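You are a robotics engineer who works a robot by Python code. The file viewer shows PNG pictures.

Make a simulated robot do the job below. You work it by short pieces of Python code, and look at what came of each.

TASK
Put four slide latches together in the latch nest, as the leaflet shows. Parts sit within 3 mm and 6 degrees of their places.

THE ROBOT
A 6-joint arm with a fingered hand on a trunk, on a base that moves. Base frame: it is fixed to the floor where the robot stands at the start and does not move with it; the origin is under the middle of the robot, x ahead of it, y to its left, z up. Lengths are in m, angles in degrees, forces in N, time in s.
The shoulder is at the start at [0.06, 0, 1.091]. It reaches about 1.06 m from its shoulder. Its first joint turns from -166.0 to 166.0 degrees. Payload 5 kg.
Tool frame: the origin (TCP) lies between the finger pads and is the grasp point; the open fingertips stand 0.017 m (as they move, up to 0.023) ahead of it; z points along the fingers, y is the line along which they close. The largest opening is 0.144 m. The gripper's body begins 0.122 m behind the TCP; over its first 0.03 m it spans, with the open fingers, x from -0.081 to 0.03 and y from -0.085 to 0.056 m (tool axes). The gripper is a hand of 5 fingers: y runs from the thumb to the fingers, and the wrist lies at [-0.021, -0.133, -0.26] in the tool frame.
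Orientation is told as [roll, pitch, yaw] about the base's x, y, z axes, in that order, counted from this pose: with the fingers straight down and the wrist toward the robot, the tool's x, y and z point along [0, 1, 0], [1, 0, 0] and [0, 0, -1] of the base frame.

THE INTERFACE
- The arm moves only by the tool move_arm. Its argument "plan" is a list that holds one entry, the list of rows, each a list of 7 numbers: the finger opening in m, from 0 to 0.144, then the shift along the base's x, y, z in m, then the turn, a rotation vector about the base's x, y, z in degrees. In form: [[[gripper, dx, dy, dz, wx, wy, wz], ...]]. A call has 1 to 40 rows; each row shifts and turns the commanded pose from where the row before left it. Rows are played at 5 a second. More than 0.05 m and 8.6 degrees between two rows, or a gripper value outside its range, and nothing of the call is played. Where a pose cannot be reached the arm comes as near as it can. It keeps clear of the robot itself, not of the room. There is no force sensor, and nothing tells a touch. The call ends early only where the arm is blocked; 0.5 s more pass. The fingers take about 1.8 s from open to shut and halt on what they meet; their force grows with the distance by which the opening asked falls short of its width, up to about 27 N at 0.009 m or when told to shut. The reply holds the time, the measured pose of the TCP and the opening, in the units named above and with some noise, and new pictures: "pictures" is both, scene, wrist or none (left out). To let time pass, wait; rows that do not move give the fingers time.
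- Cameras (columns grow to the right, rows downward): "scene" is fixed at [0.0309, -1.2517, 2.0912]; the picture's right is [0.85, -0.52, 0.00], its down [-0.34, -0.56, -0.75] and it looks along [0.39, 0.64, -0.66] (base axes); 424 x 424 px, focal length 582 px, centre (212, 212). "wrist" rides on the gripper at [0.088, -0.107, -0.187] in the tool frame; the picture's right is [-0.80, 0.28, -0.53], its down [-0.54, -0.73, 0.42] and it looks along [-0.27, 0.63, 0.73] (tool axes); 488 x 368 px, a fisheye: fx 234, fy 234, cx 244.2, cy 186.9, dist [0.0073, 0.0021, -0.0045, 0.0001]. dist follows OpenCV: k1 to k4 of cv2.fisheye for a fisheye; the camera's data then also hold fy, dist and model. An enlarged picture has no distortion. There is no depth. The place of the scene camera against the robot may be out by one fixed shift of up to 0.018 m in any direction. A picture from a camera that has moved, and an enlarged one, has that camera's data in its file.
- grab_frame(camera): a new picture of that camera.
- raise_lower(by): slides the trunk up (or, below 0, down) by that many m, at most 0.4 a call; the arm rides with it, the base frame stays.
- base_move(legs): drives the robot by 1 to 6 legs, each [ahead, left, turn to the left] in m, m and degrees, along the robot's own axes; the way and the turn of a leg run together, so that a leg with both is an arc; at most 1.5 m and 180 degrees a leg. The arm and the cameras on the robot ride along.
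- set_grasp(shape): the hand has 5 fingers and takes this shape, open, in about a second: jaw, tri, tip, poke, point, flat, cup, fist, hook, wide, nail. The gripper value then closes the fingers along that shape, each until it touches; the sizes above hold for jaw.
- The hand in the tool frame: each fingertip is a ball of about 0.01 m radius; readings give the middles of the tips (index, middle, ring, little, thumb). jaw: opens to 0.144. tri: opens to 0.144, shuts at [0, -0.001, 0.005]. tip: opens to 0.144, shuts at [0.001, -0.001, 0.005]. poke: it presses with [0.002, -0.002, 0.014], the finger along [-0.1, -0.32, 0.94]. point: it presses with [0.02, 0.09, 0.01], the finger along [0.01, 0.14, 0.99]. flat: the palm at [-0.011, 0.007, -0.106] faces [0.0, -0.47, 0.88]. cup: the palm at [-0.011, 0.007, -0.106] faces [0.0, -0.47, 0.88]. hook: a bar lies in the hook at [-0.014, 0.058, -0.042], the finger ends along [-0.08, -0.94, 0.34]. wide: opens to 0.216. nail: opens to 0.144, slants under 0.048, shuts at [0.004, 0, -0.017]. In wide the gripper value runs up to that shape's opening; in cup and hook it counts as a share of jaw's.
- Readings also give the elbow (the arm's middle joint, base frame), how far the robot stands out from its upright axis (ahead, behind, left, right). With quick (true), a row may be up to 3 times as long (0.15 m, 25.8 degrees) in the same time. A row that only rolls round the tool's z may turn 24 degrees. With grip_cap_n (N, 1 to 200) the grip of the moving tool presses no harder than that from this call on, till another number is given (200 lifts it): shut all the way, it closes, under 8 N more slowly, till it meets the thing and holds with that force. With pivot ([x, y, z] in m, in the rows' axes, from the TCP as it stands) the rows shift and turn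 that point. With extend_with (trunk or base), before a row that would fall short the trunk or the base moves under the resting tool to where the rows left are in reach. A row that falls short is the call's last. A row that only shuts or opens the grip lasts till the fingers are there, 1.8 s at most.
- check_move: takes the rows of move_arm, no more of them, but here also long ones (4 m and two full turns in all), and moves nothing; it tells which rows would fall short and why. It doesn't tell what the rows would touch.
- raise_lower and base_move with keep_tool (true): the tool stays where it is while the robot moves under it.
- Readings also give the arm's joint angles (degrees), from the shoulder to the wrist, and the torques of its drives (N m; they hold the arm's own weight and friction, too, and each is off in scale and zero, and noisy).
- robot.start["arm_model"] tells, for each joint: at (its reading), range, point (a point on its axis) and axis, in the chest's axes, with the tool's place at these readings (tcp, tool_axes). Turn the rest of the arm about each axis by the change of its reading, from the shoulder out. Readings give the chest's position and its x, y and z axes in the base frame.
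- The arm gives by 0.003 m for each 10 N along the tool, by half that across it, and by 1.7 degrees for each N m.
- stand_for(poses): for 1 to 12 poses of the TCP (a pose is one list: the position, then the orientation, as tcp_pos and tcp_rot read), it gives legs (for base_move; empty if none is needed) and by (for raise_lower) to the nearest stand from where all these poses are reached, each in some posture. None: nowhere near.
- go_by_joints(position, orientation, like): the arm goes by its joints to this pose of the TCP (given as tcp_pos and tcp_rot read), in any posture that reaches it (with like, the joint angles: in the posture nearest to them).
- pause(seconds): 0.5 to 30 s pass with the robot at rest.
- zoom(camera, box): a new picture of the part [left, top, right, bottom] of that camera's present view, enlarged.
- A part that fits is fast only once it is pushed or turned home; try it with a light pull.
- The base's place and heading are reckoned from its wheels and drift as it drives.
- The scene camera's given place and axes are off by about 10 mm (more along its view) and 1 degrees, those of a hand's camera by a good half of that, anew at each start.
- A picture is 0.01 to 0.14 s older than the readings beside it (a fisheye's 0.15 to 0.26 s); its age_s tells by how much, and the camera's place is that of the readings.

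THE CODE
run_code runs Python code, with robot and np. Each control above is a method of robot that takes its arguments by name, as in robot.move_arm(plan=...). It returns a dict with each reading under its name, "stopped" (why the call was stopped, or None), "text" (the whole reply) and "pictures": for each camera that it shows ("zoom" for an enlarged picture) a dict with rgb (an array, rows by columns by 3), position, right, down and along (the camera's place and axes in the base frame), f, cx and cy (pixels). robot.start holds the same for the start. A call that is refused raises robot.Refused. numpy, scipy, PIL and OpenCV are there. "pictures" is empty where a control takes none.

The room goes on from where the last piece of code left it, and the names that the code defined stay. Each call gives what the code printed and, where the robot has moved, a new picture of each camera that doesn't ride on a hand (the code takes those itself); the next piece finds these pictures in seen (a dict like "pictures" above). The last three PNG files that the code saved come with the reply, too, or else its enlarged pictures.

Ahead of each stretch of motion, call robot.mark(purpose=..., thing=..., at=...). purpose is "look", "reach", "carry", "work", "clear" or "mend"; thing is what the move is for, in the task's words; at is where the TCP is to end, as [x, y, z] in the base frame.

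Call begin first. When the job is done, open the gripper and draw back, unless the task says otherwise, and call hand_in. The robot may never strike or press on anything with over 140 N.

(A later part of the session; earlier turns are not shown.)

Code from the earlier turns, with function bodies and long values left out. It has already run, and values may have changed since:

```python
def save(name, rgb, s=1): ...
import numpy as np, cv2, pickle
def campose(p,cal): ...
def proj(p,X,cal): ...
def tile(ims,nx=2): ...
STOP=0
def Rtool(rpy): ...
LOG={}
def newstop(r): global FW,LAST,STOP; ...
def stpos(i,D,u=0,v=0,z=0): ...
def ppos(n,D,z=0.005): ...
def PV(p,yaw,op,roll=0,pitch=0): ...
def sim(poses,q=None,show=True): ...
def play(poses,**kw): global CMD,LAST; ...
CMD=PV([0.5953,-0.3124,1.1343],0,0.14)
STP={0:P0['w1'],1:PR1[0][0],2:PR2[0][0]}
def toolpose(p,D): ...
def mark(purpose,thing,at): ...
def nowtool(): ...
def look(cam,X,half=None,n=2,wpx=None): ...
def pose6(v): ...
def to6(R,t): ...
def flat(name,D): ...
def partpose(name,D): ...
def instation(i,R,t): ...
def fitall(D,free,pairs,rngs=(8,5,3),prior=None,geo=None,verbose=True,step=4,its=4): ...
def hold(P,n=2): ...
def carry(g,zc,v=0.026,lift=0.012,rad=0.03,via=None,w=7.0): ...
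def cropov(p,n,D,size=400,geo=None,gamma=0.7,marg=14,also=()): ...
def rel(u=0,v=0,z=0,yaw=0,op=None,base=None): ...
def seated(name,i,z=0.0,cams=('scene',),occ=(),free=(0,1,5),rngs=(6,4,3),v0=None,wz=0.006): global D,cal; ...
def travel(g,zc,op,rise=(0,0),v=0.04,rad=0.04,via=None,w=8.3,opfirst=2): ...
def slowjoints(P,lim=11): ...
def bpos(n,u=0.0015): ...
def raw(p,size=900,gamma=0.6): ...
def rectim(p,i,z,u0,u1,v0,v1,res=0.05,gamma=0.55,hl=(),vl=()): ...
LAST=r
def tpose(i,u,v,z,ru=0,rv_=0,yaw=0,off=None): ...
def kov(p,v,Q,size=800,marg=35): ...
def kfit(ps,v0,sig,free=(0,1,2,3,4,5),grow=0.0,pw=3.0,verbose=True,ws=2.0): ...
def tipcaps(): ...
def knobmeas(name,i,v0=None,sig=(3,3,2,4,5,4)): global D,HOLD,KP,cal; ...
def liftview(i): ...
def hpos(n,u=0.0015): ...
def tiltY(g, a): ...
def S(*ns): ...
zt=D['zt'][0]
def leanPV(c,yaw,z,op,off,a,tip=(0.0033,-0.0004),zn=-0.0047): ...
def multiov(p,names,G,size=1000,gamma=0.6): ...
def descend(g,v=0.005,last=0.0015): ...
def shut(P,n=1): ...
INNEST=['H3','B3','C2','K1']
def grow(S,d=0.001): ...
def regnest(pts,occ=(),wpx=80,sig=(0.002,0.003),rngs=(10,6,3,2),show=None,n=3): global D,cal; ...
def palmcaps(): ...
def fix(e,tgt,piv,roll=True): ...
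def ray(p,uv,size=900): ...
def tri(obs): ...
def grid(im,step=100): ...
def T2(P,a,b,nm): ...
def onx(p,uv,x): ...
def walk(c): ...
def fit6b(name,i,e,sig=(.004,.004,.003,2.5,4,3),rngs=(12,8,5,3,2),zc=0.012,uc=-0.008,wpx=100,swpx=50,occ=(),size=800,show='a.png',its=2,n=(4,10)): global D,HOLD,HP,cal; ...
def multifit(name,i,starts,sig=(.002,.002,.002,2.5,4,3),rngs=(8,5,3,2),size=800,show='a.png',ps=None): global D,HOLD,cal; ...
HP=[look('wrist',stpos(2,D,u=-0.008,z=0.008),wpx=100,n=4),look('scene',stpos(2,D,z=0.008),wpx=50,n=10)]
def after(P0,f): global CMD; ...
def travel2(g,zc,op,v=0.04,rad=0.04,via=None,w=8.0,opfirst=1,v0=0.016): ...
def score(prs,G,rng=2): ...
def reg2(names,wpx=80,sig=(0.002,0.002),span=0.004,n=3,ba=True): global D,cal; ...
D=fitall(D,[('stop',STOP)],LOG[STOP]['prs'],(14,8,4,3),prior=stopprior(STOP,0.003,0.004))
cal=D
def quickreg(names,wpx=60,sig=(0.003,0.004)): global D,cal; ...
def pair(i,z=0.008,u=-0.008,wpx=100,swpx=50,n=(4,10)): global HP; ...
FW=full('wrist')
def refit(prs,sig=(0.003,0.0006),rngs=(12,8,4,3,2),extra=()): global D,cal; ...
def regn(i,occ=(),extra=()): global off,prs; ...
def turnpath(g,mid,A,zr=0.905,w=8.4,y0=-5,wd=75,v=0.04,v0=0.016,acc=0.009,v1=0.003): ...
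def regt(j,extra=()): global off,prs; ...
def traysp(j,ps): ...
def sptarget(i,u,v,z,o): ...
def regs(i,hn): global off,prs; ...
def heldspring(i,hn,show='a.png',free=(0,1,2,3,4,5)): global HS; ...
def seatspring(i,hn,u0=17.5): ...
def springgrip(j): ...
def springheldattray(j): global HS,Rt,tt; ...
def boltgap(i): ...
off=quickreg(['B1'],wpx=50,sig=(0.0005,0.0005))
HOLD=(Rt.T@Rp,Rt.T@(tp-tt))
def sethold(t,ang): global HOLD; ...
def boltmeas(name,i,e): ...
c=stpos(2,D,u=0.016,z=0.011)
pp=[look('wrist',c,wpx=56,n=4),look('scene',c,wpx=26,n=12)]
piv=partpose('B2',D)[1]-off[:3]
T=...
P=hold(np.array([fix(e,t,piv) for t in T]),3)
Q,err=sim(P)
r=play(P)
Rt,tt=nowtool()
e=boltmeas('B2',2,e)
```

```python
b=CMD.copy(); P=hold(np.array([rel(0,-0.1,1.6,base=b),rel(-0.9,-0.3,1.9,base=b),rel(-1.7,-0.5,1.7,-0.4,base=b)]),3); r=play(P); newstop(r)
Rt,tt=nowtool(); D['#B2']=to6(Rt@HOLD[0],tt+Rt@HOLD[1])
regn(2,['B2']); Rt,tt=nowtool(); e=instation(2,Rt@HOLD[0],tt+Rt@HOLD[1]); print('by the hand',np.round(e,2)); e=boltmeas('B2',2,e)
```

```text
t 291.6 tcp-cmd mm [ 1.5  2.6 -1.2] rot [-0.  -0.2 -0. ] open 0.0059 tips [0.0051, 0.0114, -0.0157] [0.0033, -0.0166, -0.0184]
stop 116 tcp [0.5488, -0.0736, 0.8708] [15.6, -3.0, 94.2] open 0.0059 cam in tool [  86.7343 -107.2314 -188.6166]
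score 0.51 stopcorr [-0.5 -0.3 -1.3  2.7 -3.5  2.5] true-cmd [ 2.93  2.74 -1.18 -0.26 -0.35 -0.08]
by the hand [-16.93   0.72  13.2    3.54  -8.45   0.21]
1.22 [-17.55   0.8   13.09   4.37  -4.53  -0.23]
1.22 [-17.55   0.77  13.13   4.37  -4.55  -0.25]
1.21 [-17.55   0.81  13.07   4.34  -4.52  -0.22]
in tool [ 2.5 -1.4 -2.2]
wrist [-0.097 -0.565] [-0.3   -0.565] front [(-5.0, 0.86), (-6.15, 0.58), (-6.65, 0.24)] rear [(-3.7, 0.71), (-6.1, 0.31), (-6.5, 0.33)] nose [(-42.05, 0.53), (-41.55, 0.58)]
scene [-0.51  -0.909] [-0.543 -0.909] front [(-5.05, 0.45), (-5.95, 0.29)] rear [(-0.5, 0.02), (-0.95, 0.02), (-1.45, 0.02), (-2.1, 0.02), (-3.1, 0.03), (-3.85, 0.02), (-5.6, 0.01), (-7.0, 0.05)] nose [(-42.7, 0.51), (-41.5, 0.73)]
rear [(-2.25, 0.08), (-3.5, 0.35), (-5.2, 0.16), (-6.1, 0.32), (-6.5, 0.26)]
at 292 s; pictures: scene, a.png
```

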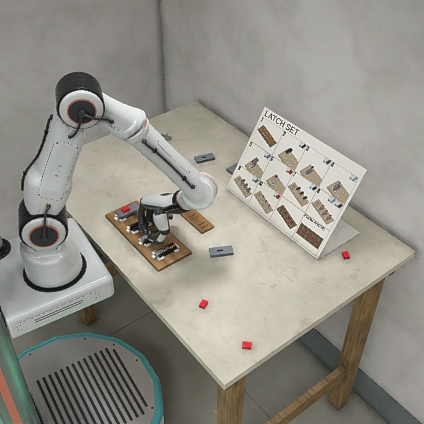

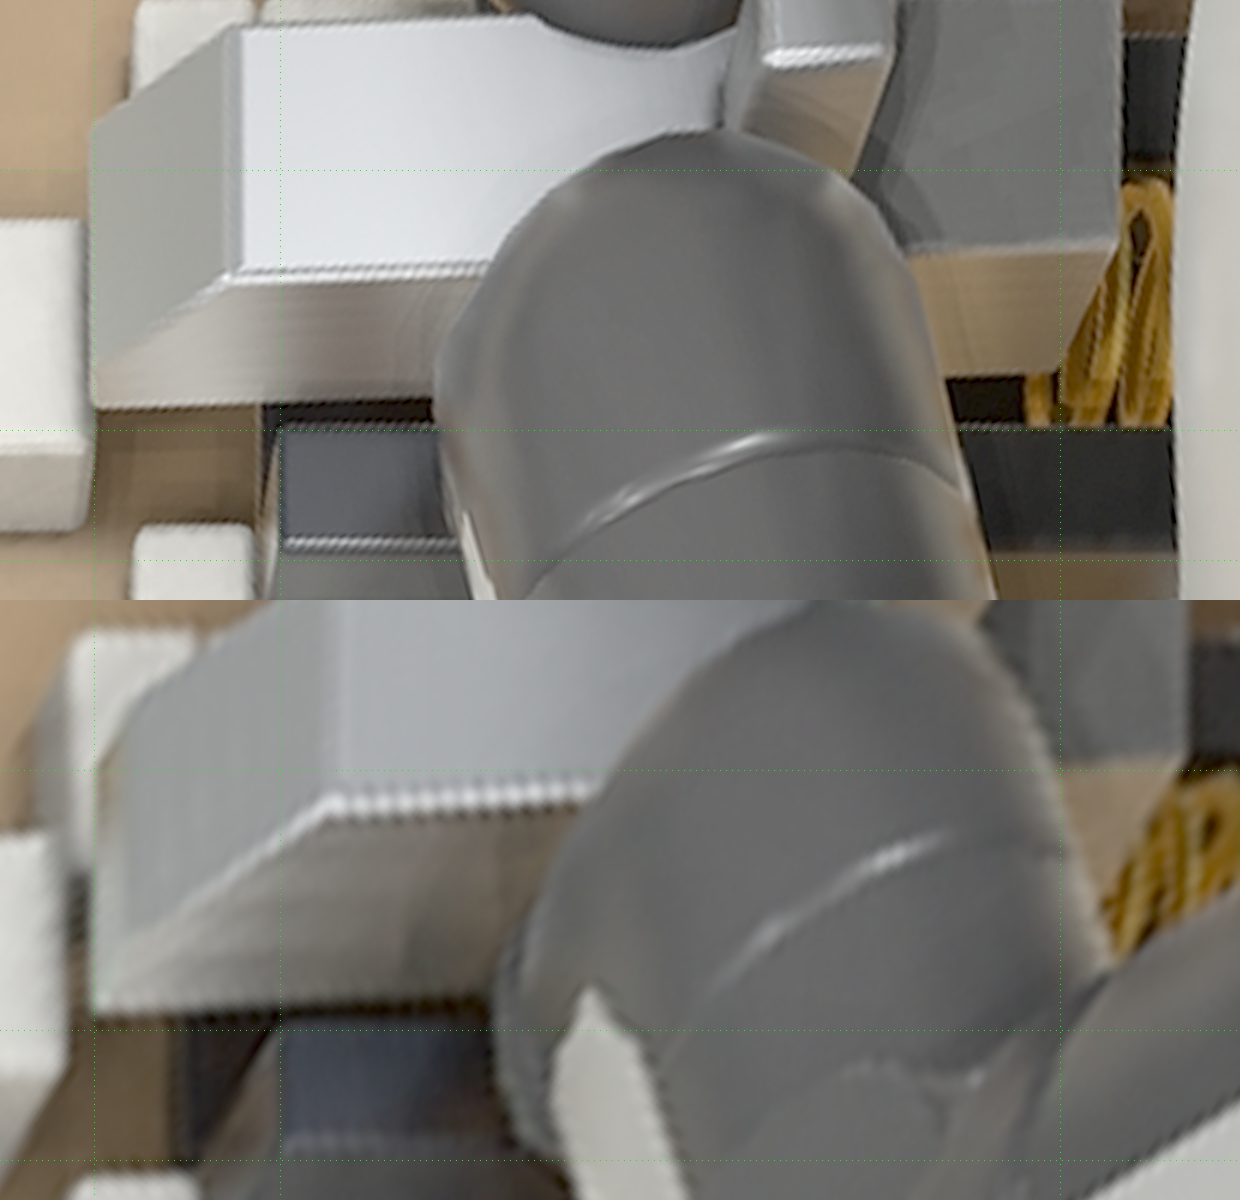

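```python
e=np.array([-17.55,0.8,13.1,4.3,-4.5,-0.2]); piv=partpose('B2',D)[1]-off[:3]
T=[(-17.6,0.8,14.9,4.3,-4.5,-0.2),(-18.5,0.7,15.2,4.0,-3.4,-0.1),(-19.1,0.6,14.4,3.6,-2.0,0),(-19.1,0.5,12.8,3.4,-1.5,0),(-19.1,0.3,11.7,3.0,-1.5,0),(-19.1,0.2,11.0,2.5,-1.5,0)]
P=hold(np.array([fix(e,t,piv) for t in T]),3); Q,err=sim(P); assert err<1
mark('mend','bolt',P[-1]); r=play(P); newstop(r)
Rt,tt=nowtool(); D['#B2']=to6(Rt@HOLD[0],tt+Rt@HOLD[1])
regn(2,['B2']); Rt,tt=nowtool(); e=instation(2,Rt@HOLD[0],tt+Rt@HOLD[1]); print('by the hand',np.round(e,2)); e=boltmeas('B2',2,e)
```

```text
rows 9 ikerr 0.0 max step [1. 1. 1. 1. 1. 1.] end q [  16.   18.  126.    7.   83. -148.] min [  16.   16.  126.    7.   83. -152.] max [  18.   18.  128.    9.   84. -148.]
t 293.5 tcp-cmd mm [-0.1  1.6 -1.2] rot [ 0.1 -0.1 -0.3] open 0.0058 tips [0.0051, 0.0114, -0.0157] [0.0033, -0.0166, -0.0184]
stop 117 tcp [0.5456, -0.0755, 0.8685] [18.7, -1.0, 94.0] open 0.0058 cam in tool [  85.8292 -107.2379 -189.0658]
score 0.52 stopcorr [-1.6 -0.1 -1.2  2.1 -5.6  2.6] true-cmd [ 1.76  2.16 -0.99 -0.22 -0.28 -0.41]
by the hand [-20.33  -0.24  11.19   2.5   -1.49  -0.39]
1.07 [-20.95  -0.31  10.91   2.37   0.51   1.58]
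1.07 [-20.95  -0.36  11.02   2.49   0.4    1.5 ]
1.07 [-20.95  -0.35  11.     2.42   0.42   1.52]
in tool [ 3.  -1.5 -1.8]
wrist [-0.056 -0.527] [-0.256 -0.527] front [(-0.35, 0.43), (-0.75, 0.42), (-1.15, 1.08), (-6.85, 0.28), (-7.2, 0.33)] rear [(-0.45, 0.34), (-2.0, 0.09), (-4.3, 0.12), (-6.35, 0.31), (-6.75, 0.31)] nose [(-37.45, 0.17)]
scene [-0.51  -0.909] [-0.543 -0.909] front [(-1.7, 0.07), (-4.3, 0.05), (-6.8, 0.18)] rear [(-0.25, 0.04), (-1.25, 0.12), (-1.95, 0.05), (-2.55, 0.04), (-3.15, 0.03), (-3.75, 0.04), (-5.3, 0.09), (-7.3, 0.04), (-8.55, 0.03)] nose [(-42.4, 0.09), (-41.75, 0.03), (-38.9, 0.04), (-38.05, 0.04)]
rear [(-4.3, 0.14), (-6.25, 0.14), (-6.65, 0.5)]
at 294 s; pictures: scene, a.png
```

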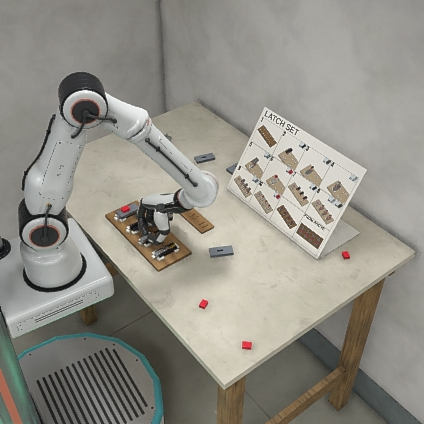

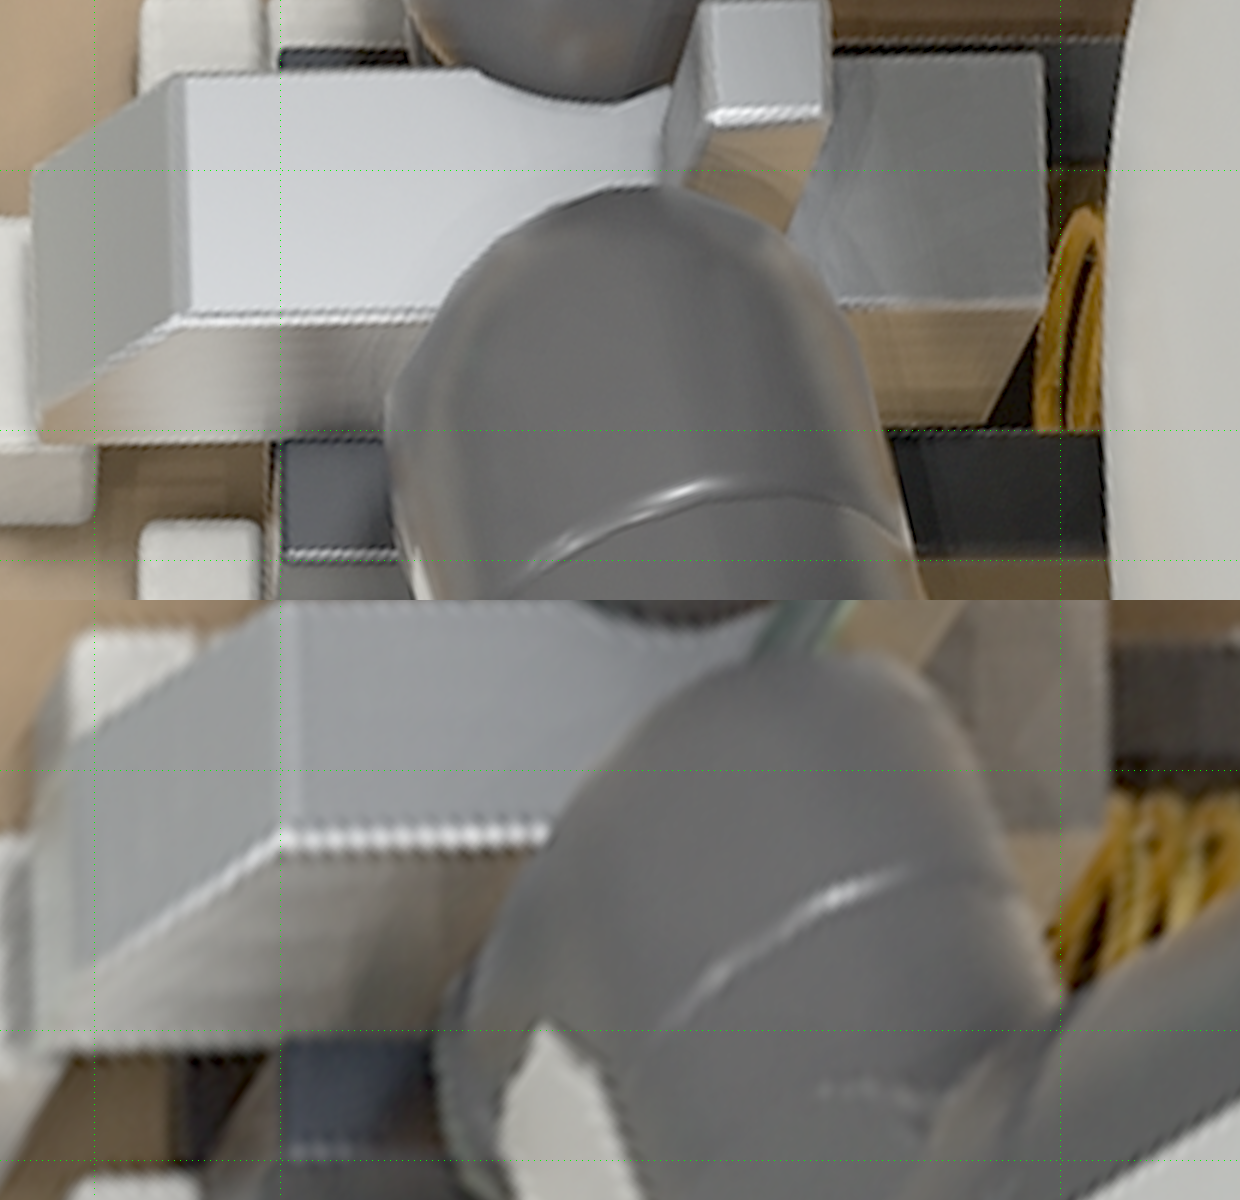

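```python
b=CMD.copy(); P=hold(np.array([rel(1.6,0.2,0,-0.3,base=b),rel(3.3,0.3,0,-0.5,base=b),rel(4.4,0.3,0,-0.5,base=b)]),3)
mark('carry','bolt',P[-1]); r=play(P); newstop(r)
Rt,tt=nowtool(); D['#B2']=to6(Rt@HOLD[0],tt+Rt@HOLD[1])
regn(2,['B2']); Rt,tt=nowtool(); e=instation(2,Rt@HOLD[0],tt+Rt@HOLD[1]); print('by the hand',np.round(e,2)); e=boltmeas('B2',2,e)
```

```text
t 294.8 tcp-cmd mm [ 1.7  1.7 -1. ] rot [ 0.1 -0.1  0.2] open 0.0058 tips [0.0051, 0.0114, -0.0157] [0.0033, -0.0166, -0.0184]
stop 118 tcp [0.5517, -0.0746, 0.8687] [18.7, -1.0, 94.0] open 0.0058 cam in tool [  87.0181 -107.5462 -187.8243]
score 0.55 stopcorr [-0.5  0.5 -1.3  1.2 -4.7  0. ] true-cmd [ 2.89  2.52 -1.67 -0.16 -0.3   0.09]
by the hand [-15.39   0.23  10.23   2.4    0.57   1.58]
1.1 [-14.9   -0.01  10.59   2.41  -0.46   1.02]
1.1 [-14.91   0.01  10.57   2.41  -0.44   1.03]
1.1 [-14.91   0.04  10.52   2.41  -0.41   1.05]
in tool [ 2.6 -1.7 -2.3]
wrist [-0.028 -0.527] [-0.228 -0.527] front [(-0.35, 0.48), (-0.7, 0.57), (-1.15, 1.32), (-6.6, 0.28), (-7.0, 0.35)] rear [(-0.45, 0.36), (-4.1, 0.13), (-5.25, 0.17), (-6.25, 0.62), (-6.75, 0.14)] nose [(-41.25, 0.63), (-38.85, 0.73)]
scene [-0.51  -0.909] [-0.543 -0.909] front [(-0.25, 0.07), (-1.9, 0.07), (-4.2, 0.04), (-4.55, 0.04), (-6.55, 0.16)] rear [(-1.05, 0.01), (-2.9, 0.01), (-3.65, 0.01), (-6.6, 0.01), (-7.5, 0.02), (-8.55, 0.03)] nose [(-42.65, 0.88), (-39.25, 0.46)]
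rear [(-4.1, 0.14), (-5.25, 0.22), (-5.7, 0.1), (-6.2, 0.49)]
at 295 s; pictures: scene, a.png
```

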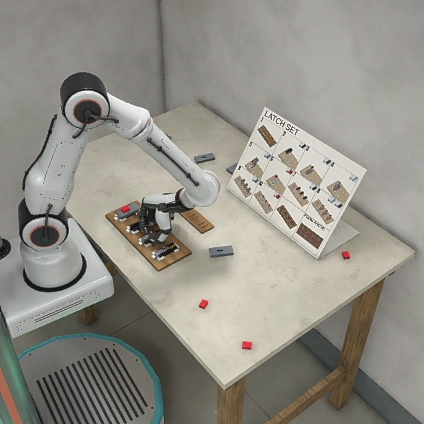

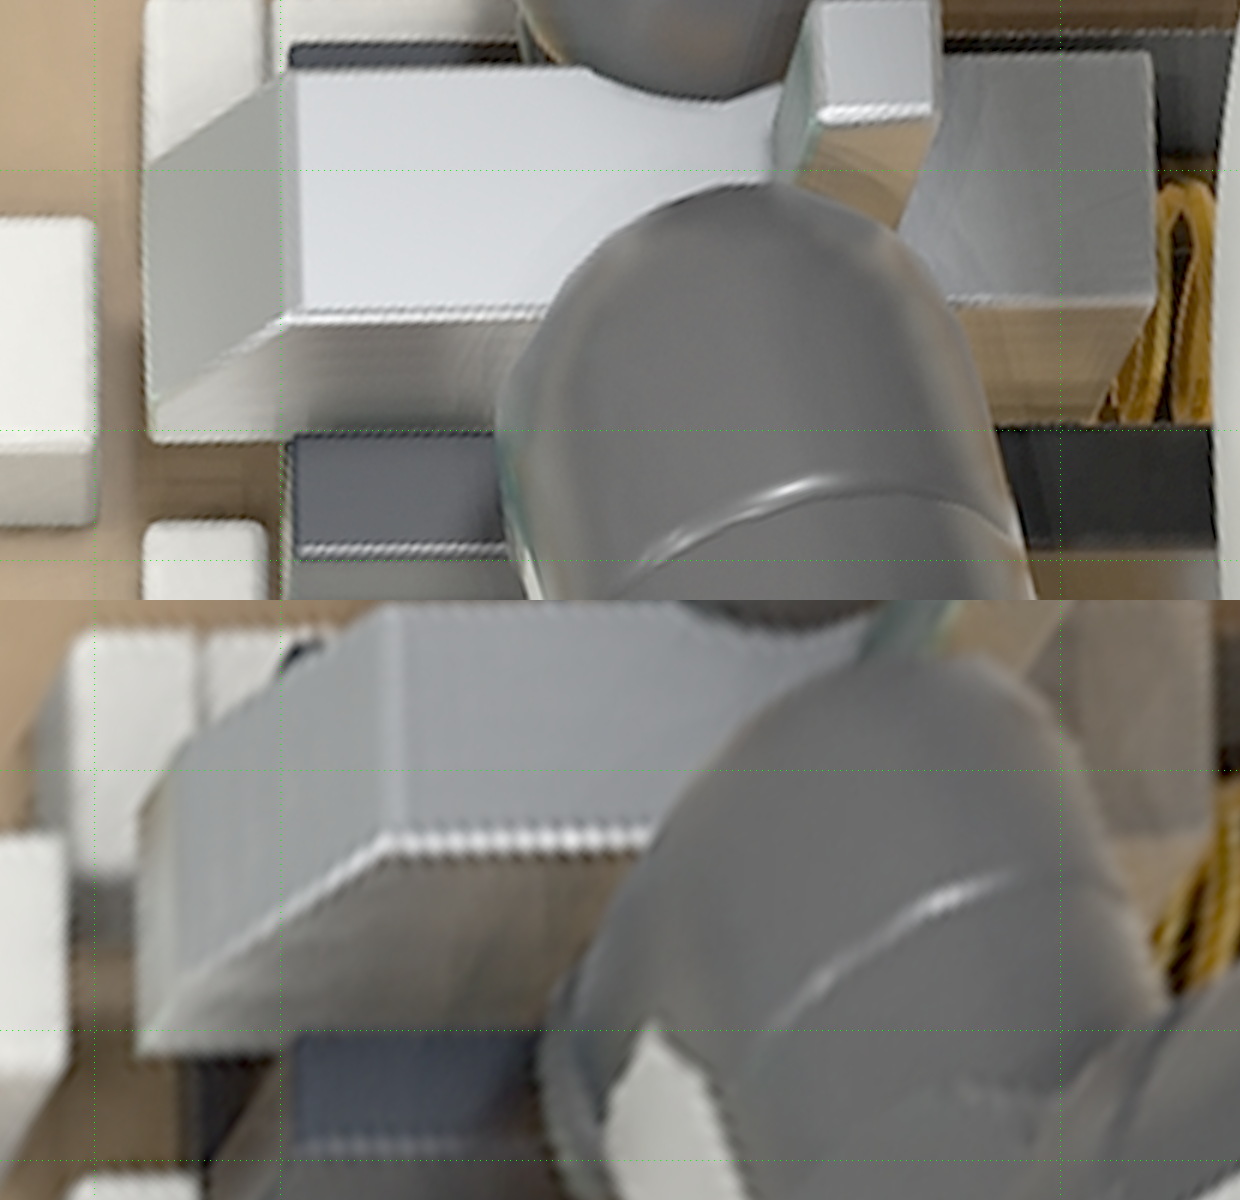

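```python
b=CMD.copy(); P=hold(np.array([rel(-1.1,0.2,0,-0.3,base=b),rel(-1.3,0.3,-0.5,-0.4,base=b),rel(-1.3,0.3,-0.6,-0.4,base=b),rel(-1.3,0.4,-0.6,-0.4,op=0.016,base=b)]),3)
r=play(P); newstop(r)
D['#B2']=np.r_[stpos(2,D,-0.0165,0,0.003),0,0,D['@N'][2]]
regn(2,['B2']); pair(2,z=0.014,u=-0.017,wpx=76,swpx=40,n=(4,12))
for p in HP: p['occ']=flat('H1',D)[1]
e=multifit('B2',2,[(-16.5,0,z,0,pi,0) for z,pi in ((3,0),(7,-10),(7,10),(11,0))],sig=(.002,.002,.002,2,3,2),rngs=(8,5,3,2))
```

```text
t 297.4 tcp-cmd mm [ 1.9  3.  -0.6] rot [ 0.2 -0.2  0.2] open 0.0147 tips [0.0039, 0.0174, -0.0155] [0.0032, -0.019, -0.0194]
stop 119 tcp [0.5506, -0.0731, 0.8685] [18.8, -1.1, 93.6] open 0.0147 cam in tool [  86.7669 -109.2375 -188.3201]
score 0.55 stopcorr [-1.   1.4 -1.4  1.8 -5.4  1.6] true-cmd [ 3.69  2.74 -1.06 -0.14 -0.33 -0.04]
1.13 [-17.23  -0.89   4.07  -1.71   3.5    2.64]
0.49 [-16.95  -1.52   8.56   0.75  -8.2    2.39]
0.48 [-17.42   1.85   8.34  -1.97   4.24   3.63]
0.4 [-15.87   3.01   1.32   0.61   9.99  -1.57]
in tool [ 2.3 -3.4  4.4]
at 297 s; pictures: scene, a.png
```

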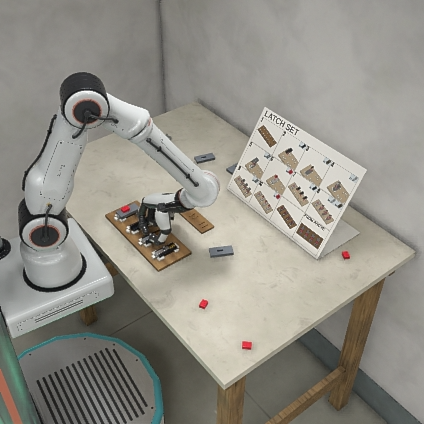

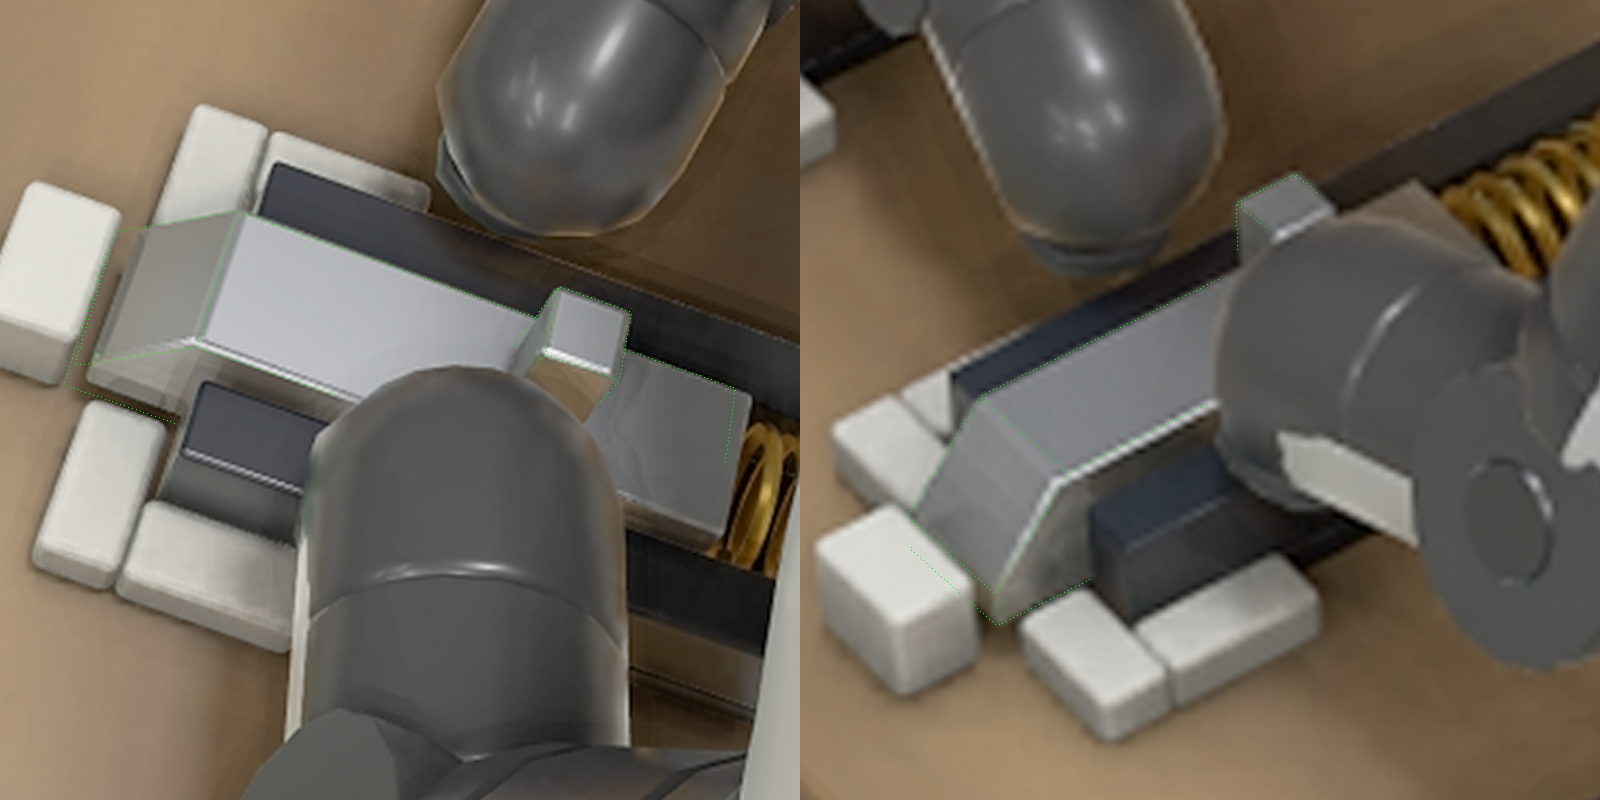

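```python
INNEST.append('B2'); D['#B2']=np.r_[stpos(2,D,-0.0157,0,0.003),0,0,D['@N'][2]]
n='B1'; offF=np.array([0.0028,0.0015,-0.0005,0,0,-0.2,0])
g=leanPV(bpos(n,0.0003),D['@'+n][2]+90,zt+0.020,0.024,offF,2)
a=CMD.copy(); a[:3]+=-Rtool(CMD[3:6])[:,2]*0.0; 
P=hold(slowjoints(travel(g,0.903,0.024,rad=0.03,opfirst=3)),3); Q,err=sim(P); print(np.round(Q[::2])); assert err<1; print(np.round(P[:4],4))
```

```text
rows 27 ikerr 0.0 max step [ 4.  3.  4.  9.  6. 11.] end q [-37.  43.  80. -12.  23.   6.] min [ -37.   13.   80.  -12.   22. -148.] max [ 16.  43. 126.  49.  86.   6.]
[[  16.   18.  126.    8.   83. -148.]
 [  16.   15.  126.    6.   86. -147.]
 [  12.   13.  126.   13.   82. -140.]
 [   4.   13.  125.   26.   72. -129.]
 [  -4.   14.  123.   37.   61. -117.]
 [ -12.   16.  119.   45.   48. -104.]
 [ -20.   20.  113.   49.   36.  -88.]
 [ -26.   25.  106.   43.   27.  -68.]
 [ -30.   29.   99.   30.   22.  -46.]
 [ -33.   33.   92.   13.   22.  -24.]
 [ -36.   38.   84.   -4.   24.   -4.]
 [ -37.   42.   80.  -12.   24.    5.]
 [ -37.   43.   80.  -12.   23.    6.]
 [ -37.   43.   80.  -12.   23.    6.]]
[[ 0.5487 -0.0761  0.876  18.5859 -0.923  93.4356  0.016 ]
 [ 0.5492 -0.0753  0.8908 18.5579 -0.9214 93.3305  0.016 ]
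 [ 0.5597 -0.0596  0.9017 18.0025 -0.8905 91.2489  0.016 ]
 [ 0.577  -0.0338  0.903  17.0843 -0.8394 87.8077  0.02  ]]
at 297 s; pictures: none, as the robot has not moved
```

```python
mark('reach','bolt',leanPV(bpos(n),D['@'+n][2]+90,zt-0.003,0.024,offF,2))
r=play(P,grip_cap_n=10); newstop(r)
prs,off=reg2(['B1'],wpx=66,sig=(0.0015,0.001))
ps=look('scene',ppos('B1',D),wpx=40,n=10); ps['occ']=[]
pb=look('scene',stpos(2,D,u=-0.005,z=0.012),wpx=44,n=14); pb['caps']=[]; pb['occ']=[]
seated('H1',2,occ=['B2']); G=fitall(D,[('#B2',[0,1,5])],[(dict(pb,occ=flat('H1',D)[1]),'B2')],(5,3,2),step=3); D['#B2']=G['#B2']; print(np.round(instation(2,*partpose('B2',D)),2))
save('b.png',rectim(pb,2,14.8,-46,38,-16,16,0.06,hl=(-6.5,6.5),vl=(-41.3,6.7,29)))
save('a.png',tile([cropov(p,k,D,600,marg=60) for p,k in prs]+[cropov(ps,'B1',D,600,marg=60),multiov(pb,['H1','B2'],D,600)[:600,:600]],3))
```

```text
t 303.6 tcp-cmd mm [ 1.   1.3 -0.1] rot [ 0.2  0.  -0.1] open 0.0243 tips [0.0034, 0.0225, -0.016] [0.0034, -0.0229, -0.017]
stop 120 tcp [0.8625, 0.3921, 0.8694] [2.2, 0.0, 31.2] open 0.0243 cam in tool [  88.102  -105.3449 -186.7556]
scores [0.73, 0.56, 0.51, 0.37, 0.22, 0.19, 0.19, 0.16, 0.05]
stopcorr [-2.9 -1.   2.   0.2 -2.1  2.9] true-cmd [ 0.24  1.43  1.91 -0.04 -0.24 -0.08]
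H1/s:140/167:0.23
H1 in station [0.4  0.49 0.   0.   0.   0.8 ]
B2/s:140/148:0.52
[-16.02   0.05   3.     0.     0.     0.06]
at 304 s; pictures: scene, b.png, a.png
```

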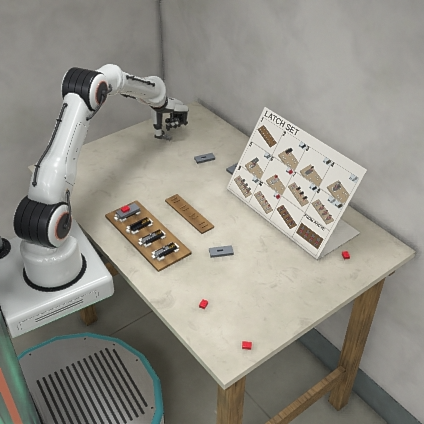

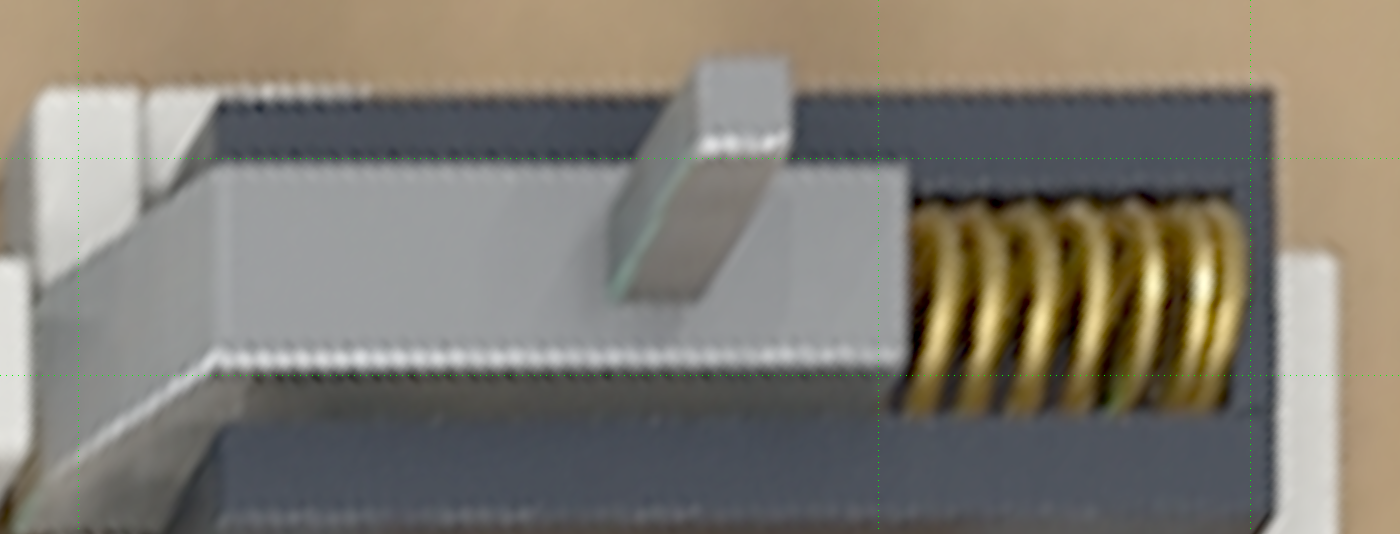

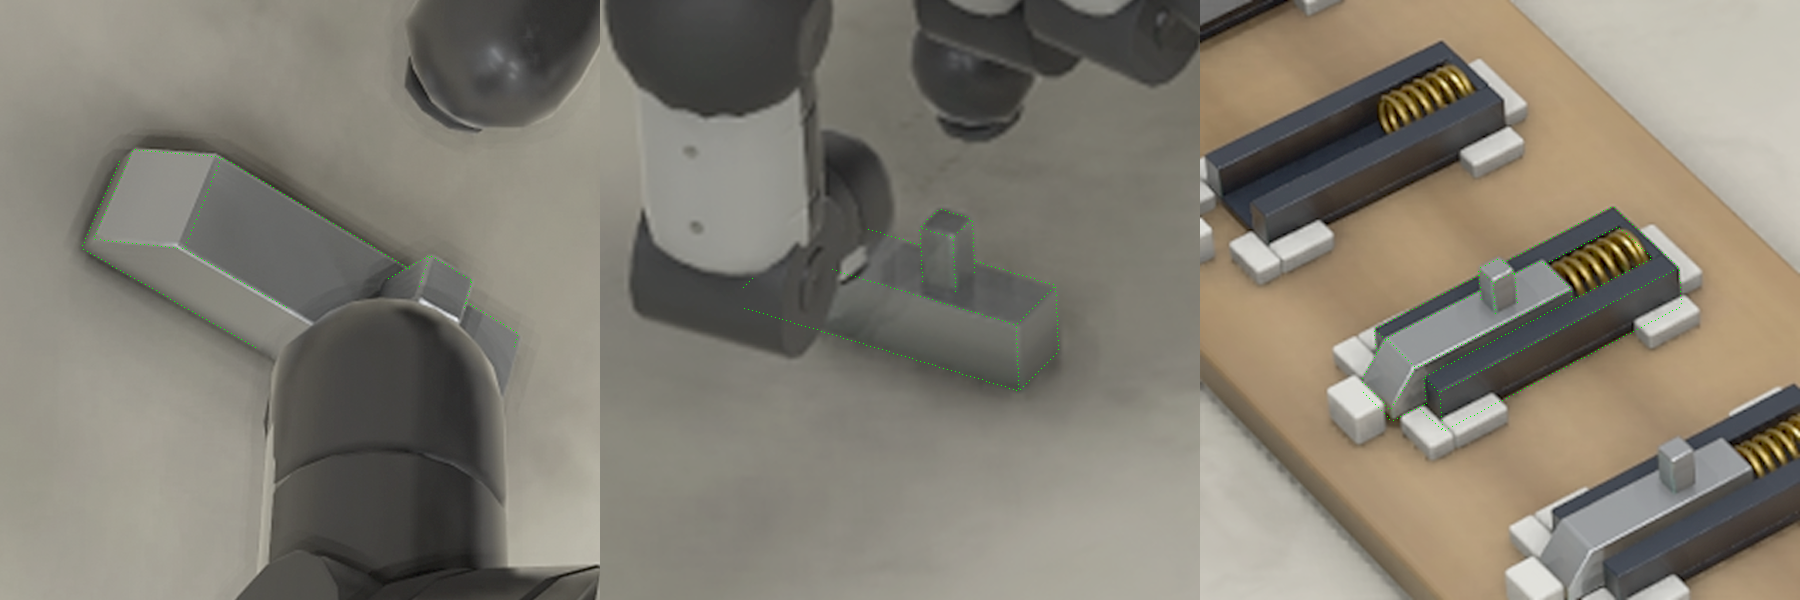

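```python
def tipscene(k=0,rad=0.0095,wpx=14):
    Rt,tt=nowtool(); tip=tt+Rt@np.array(LAST['fingertips'][k]); p=look('scene',tip,wpx=wpx,n=12); o=campose(FW,D)[1]; d=(o-tt)/(o-tt)[2]
    s=800/p['rgb'].shape[0]; im=raw(p,800,0.5).copy()
    for dz,col in ((0,(0,255,0)),(-0.002,(255,0,0))):
        X=tip+d*dz; uv=proj(p,X[None],D)[0]*s; rr=rad*p['f']/np.linalg.norm(campose(p,D)[1]-X)*s
        for a in np.linspace(0,6.28,70): cv2.circle(im,(int(uv[0]+rr*np.cos(a)),int(uv[1]+rr*np.sin(a))),1,col,-1)
    return im
im=tipscene(0,0.0098,20)
G=fitall(D,[('@B1',[0,1])],[(ps,'B1')],(4,3,2),step=3); print((G['@B1']-D['@B1'])*1000)
save('a.png',im)
for k in range(104,121):
    if k in STP and 'cmd' in LOG[k]:
        Rt_,tt_=toolpose(STP[k],D); print(k,np.round((tt_-LOG[k]['r']['tcp_pos'])*1000,1),end=' | ')
```

```text
B1/s:80/131:0.22
[ 0.157  -0.2735  0.    ]
104 [-0.2  1.1  1.3] | 105 [-0.2  1.   0.2] | 106 [-1.   0.9  1.3] | 107 [0.1 0.2 0.7] | 108 [0.2 0.2 0. ] | 109 [ 0.4 -0.5 -0.5] | 110 [ 0.2 -0.3 -0.6] | 111 [1.  1.7 0.4] | 112 [ 2.1  1.3 -0.5] | 113 [ 0.7 -0.8  0.4] | 114 [ 0.6 -0.9 -0.2] | 115 [ 0.6  0.7 -0.5] | 116 [1.4 0.1 0. ] | 117 [1.8 0.6 0.3] | 118 [ 1.2  0.8 -0.6] | 119 [ 1.8 -0.2 -0.4] | 120 [-0.8  0.2  2. ] |
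at 304 s; pictures: a.png
```

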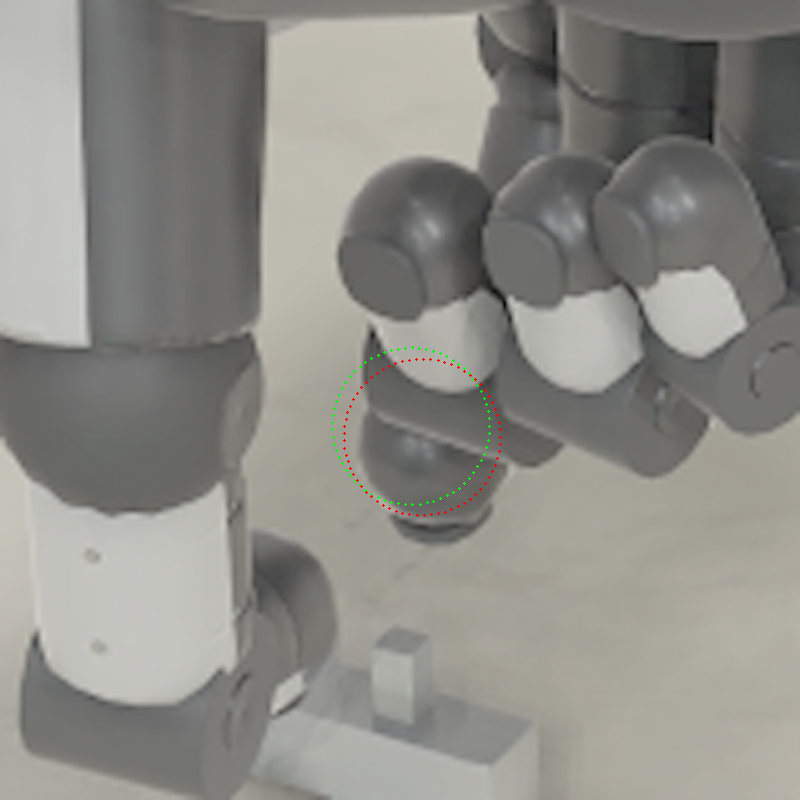

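```python
o=np.array([0.0021,0.0011,-0.0006,0,0,-0.1,0])
g=leanPV(bpos('B1',0.0003),D['@B1'][2]+90,zt-0.0026,0.024,o,2); print(np.round((g-CMD)*[1000,1000,1000,1,1,1,1],1))
P=shut(hold(descend(g,v=0.007),1),3); sim(P)
r=play(P,grip_cap_n=10); newstop(r)
D['stop',STOP]=np.array([-0.001,-0.001,0,0,0,0.002]); STP[STOP]=FW
D['#B1']=np.r_[ppos('B1',D,0),0,0,D['@B1'][2]]
Rt,tt=nowtool(); Rp,tp=partpose('B1',D); HOLD=(Rt.T@Rp,Rt.T@(tp-tt)); print('in tool',np.round(HOLD[1]*1000,1))
def wristhold(name,t0,ang0,sig=(1.2,0.8,0.6,1.5,2,2.5),wpx=76,cz=-0.008,show='a.png',starts=((0,0,0),(1.5,0,0),(-1.5,0,0),(0,1,0),(0,-1,0))):
    """pose of the held part in the tool, from the wrist camera with a prior"""
    global HOLD,D,cal
    Rt,tt=nowtool(); p=look('wrist',tt+Rt@(np.array(t0)/1000+[0,0,cz]),wpx=wpx,n=4); p['occ']=[]; out=[]
    sethold(t0,ang0); v0=to6(Rt@HOLD[0],tt+Rt@HOLD[1])
    def pr(G):
        R,t=pose6(G['#'+name]); return np.r_[Rt.T@(t-tt)*1000-t0,to6(Rtool([0,0,90])@Rt.T@R,t)[3:]-ang0]/np.array(sig)*2.0
    for d in starts:
        G=dict(D); G['#'+name]=v0.copy(); G['#'+name][:3]+=Rt@np.array(d)/1000
        G=fitall(G,[('#'+name,[0,1,2,3,4,5])],[(p,name)],(10,6,4,3,2),step=3,prior=pr,verbose=False); out.append((score([(p,name)],G),G['#'+name]))
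    out.sort(key=lambda a:-a[0]); D['#'+name]=out[0][1]; cal=D; Rp,tp=partpose(name,D); HOLD=(Rt.T@Rp,Rt.T@(tp-tt))
    print([round(a[0],2) for a in out],'in tool',np.round(HOLD[1]*1000,1),np.round(to6(Rtool([0,0,90])@HOLD[0],HOLD[1])[3:],2))
    if show: save(show,cropov(p,name,D,900,gamma=0.7,marg=50))
wristhold('B1',np.array([4.0,-1.5,-3.0]),np.array([0,-2,0]))
```

```text
[  0.7   0.4 -22.5   0.    0.   -0.1   0. ]
rows 9 ikerr 0.0 max step [0. 1. 0. 0. 1. 0.] end q [-37.  45.  80. -12.  20.   8.] min [-38.  43.  80. -12.  20.   6.] max [-37.  45.  80. -12.  23.   8.]
t 306.7 tcp-cmd mm [ 1.5  2.9 -0.3] rot [0.2 0.  0. ] open 0.0066 tips [0.0046, 0.0124, -0.0155] [0.0022, -0.0158, -0.0187]
stop 121 tcp [0.8637, 0.3941, 0.8467] [2.2, 0.0, 31.2] open 0.0066 cam in tool [  86.8514 -106.2593 -188.5049]
in tool [ 3.4 -0.4 -0.9]
[0.58, 0.43, 0.42, 0.41, 0.32] in tool [ 3.6 -1.8 -3. ] [-0.18 -3.49  3.49]
at 307 s; pictures: scene, a.png
```

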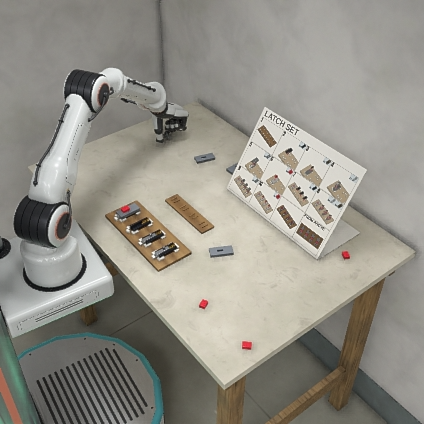

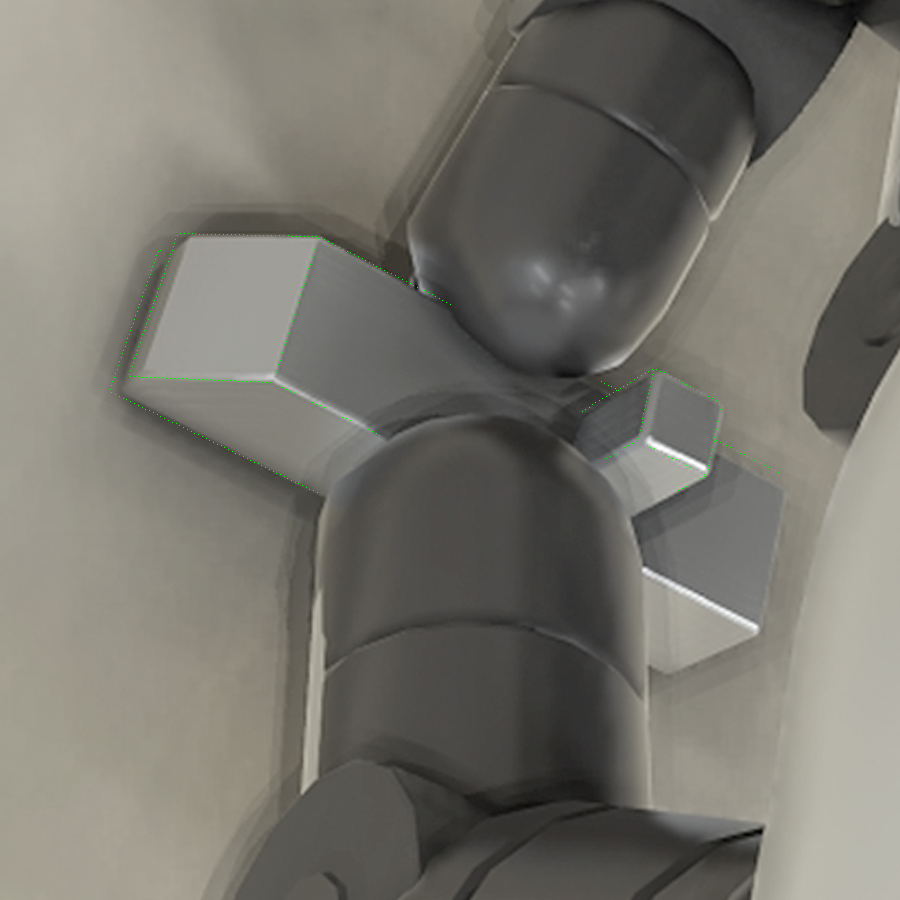

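```python
sethold([3.1,-1.3,-2.4],[0,-2.8,1.5])
offN1=np.array([0.0019,0.0013,0.0,0,0,-0.35,0])
g=tpose(1,-17.0,1.2,17.5,2.5,off=offN1); print(np.round(g,4))
P=hold(slowjoints(carry(g,0.890,via=[PV([0.625,0.025,0.890],84,0,*(0.8*g[3:5]+0.2*CMD[3:5]))],rad=0.03,v=0.03)),4); P[:,6]=0; Q,err=sim(P); assert err<1 and len(P)<=40
mark('carry','bolt',tpose(1,-16.5,0.7,10.5,off=offN1))
r=play(P); newstop(r)
Rt,tt=nowtool(); D['#B1']=to6(Rt@HOLD[0],tt+Rt@HOLD[1])
regn(1,['B1']); Rt,tt=nowtool(); e=instation(1,Rt@HOLD[0],tt+Rt@HOLD[1]); print('by the hand',np.round(e,2)); e=boltmeas('B1',1,e)
save('b.png',tile([cropov(p,'B1',D,800,gamma=0.7,marg=30) for p in HP],2))
```

```text
[ 0.5426 -0.0048  0.8755  2.8644 -2.4259 94.8747  0.    ]
rows 32 ikerr 0.0 max step [ 3.  3.  5.  9.  4. 11.] end q [  10.    4.  140.   26.   69. -155.] min [ -38.    3.   80.  -12.   19. -155.] max [ 10.  45. 140.  54.  71.   8.]
t 313.8 tcp-cmd mm [0.5 3.7 0.7] rot [ 0.1  0.1 -0.1] open 0.0054 tips [0.0048, 0.0108, -0.0156] [0.0022, -0.0158, -0.0187]
stop 122 tcp [0.5431, -0.0011, 0.8762] [3.0, -2.3, 94.8] open 0.0054 cam in tool [  85.3941 -109.027  -186.4153]
score 0.69 stopcorr [-1.5 -0.8  0.7  0.3 -2.   0.6] true-cmd [ 1.53  1.8   0.81  0.04 -0.1  -0.15]
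by the hand [-17.31   1.72  18.31   2.6    0.03   0.2 ]
0.43 [-18.68   0.5   20.05   2.74  -1.36   0.09]
0.42 [-18.56   0.81  19.59   2.76  -1.29   0.11]
0.39 [-18.51   1.04  19.29   2.84  -1.02   0.25]
in tool [ 4.5 -2.5 -4.1]
wrist [-0.316 -0.559] [-0.525 -0.559] front [(-3.8, 1.33), (-5.85, 0.88)] rear [(-0.3, 0.05), (-1.35, 0.06), (-1.8, 0.08), (-2.4, 0.07), (-3.45, 0.05), (-4.0, 0.05), (-5.3, 0.02), (-5.95, 0.03), (-6.75, 0.03), (-7.55, 0.02), (-8.2, 0.02)] nose [(-42.0, 1.22), (-40.45, 1.54)]
scene [-0.51  -0.967] [-0.543 -0.967] front [(-4.4, 0.33), (-5.5, 0.1)] rear [(-2.4, 0.1), (-2.75, 0.1), (-4.05, 0.11)] nose [(-42.65, 0.68), (-40.6, 0.53)]
rear [(-2.15, 0.09), (-2.75, 0.32), (-3.5, 0.08)]
at 314 s; pictures: scene, a.png, b.png
```

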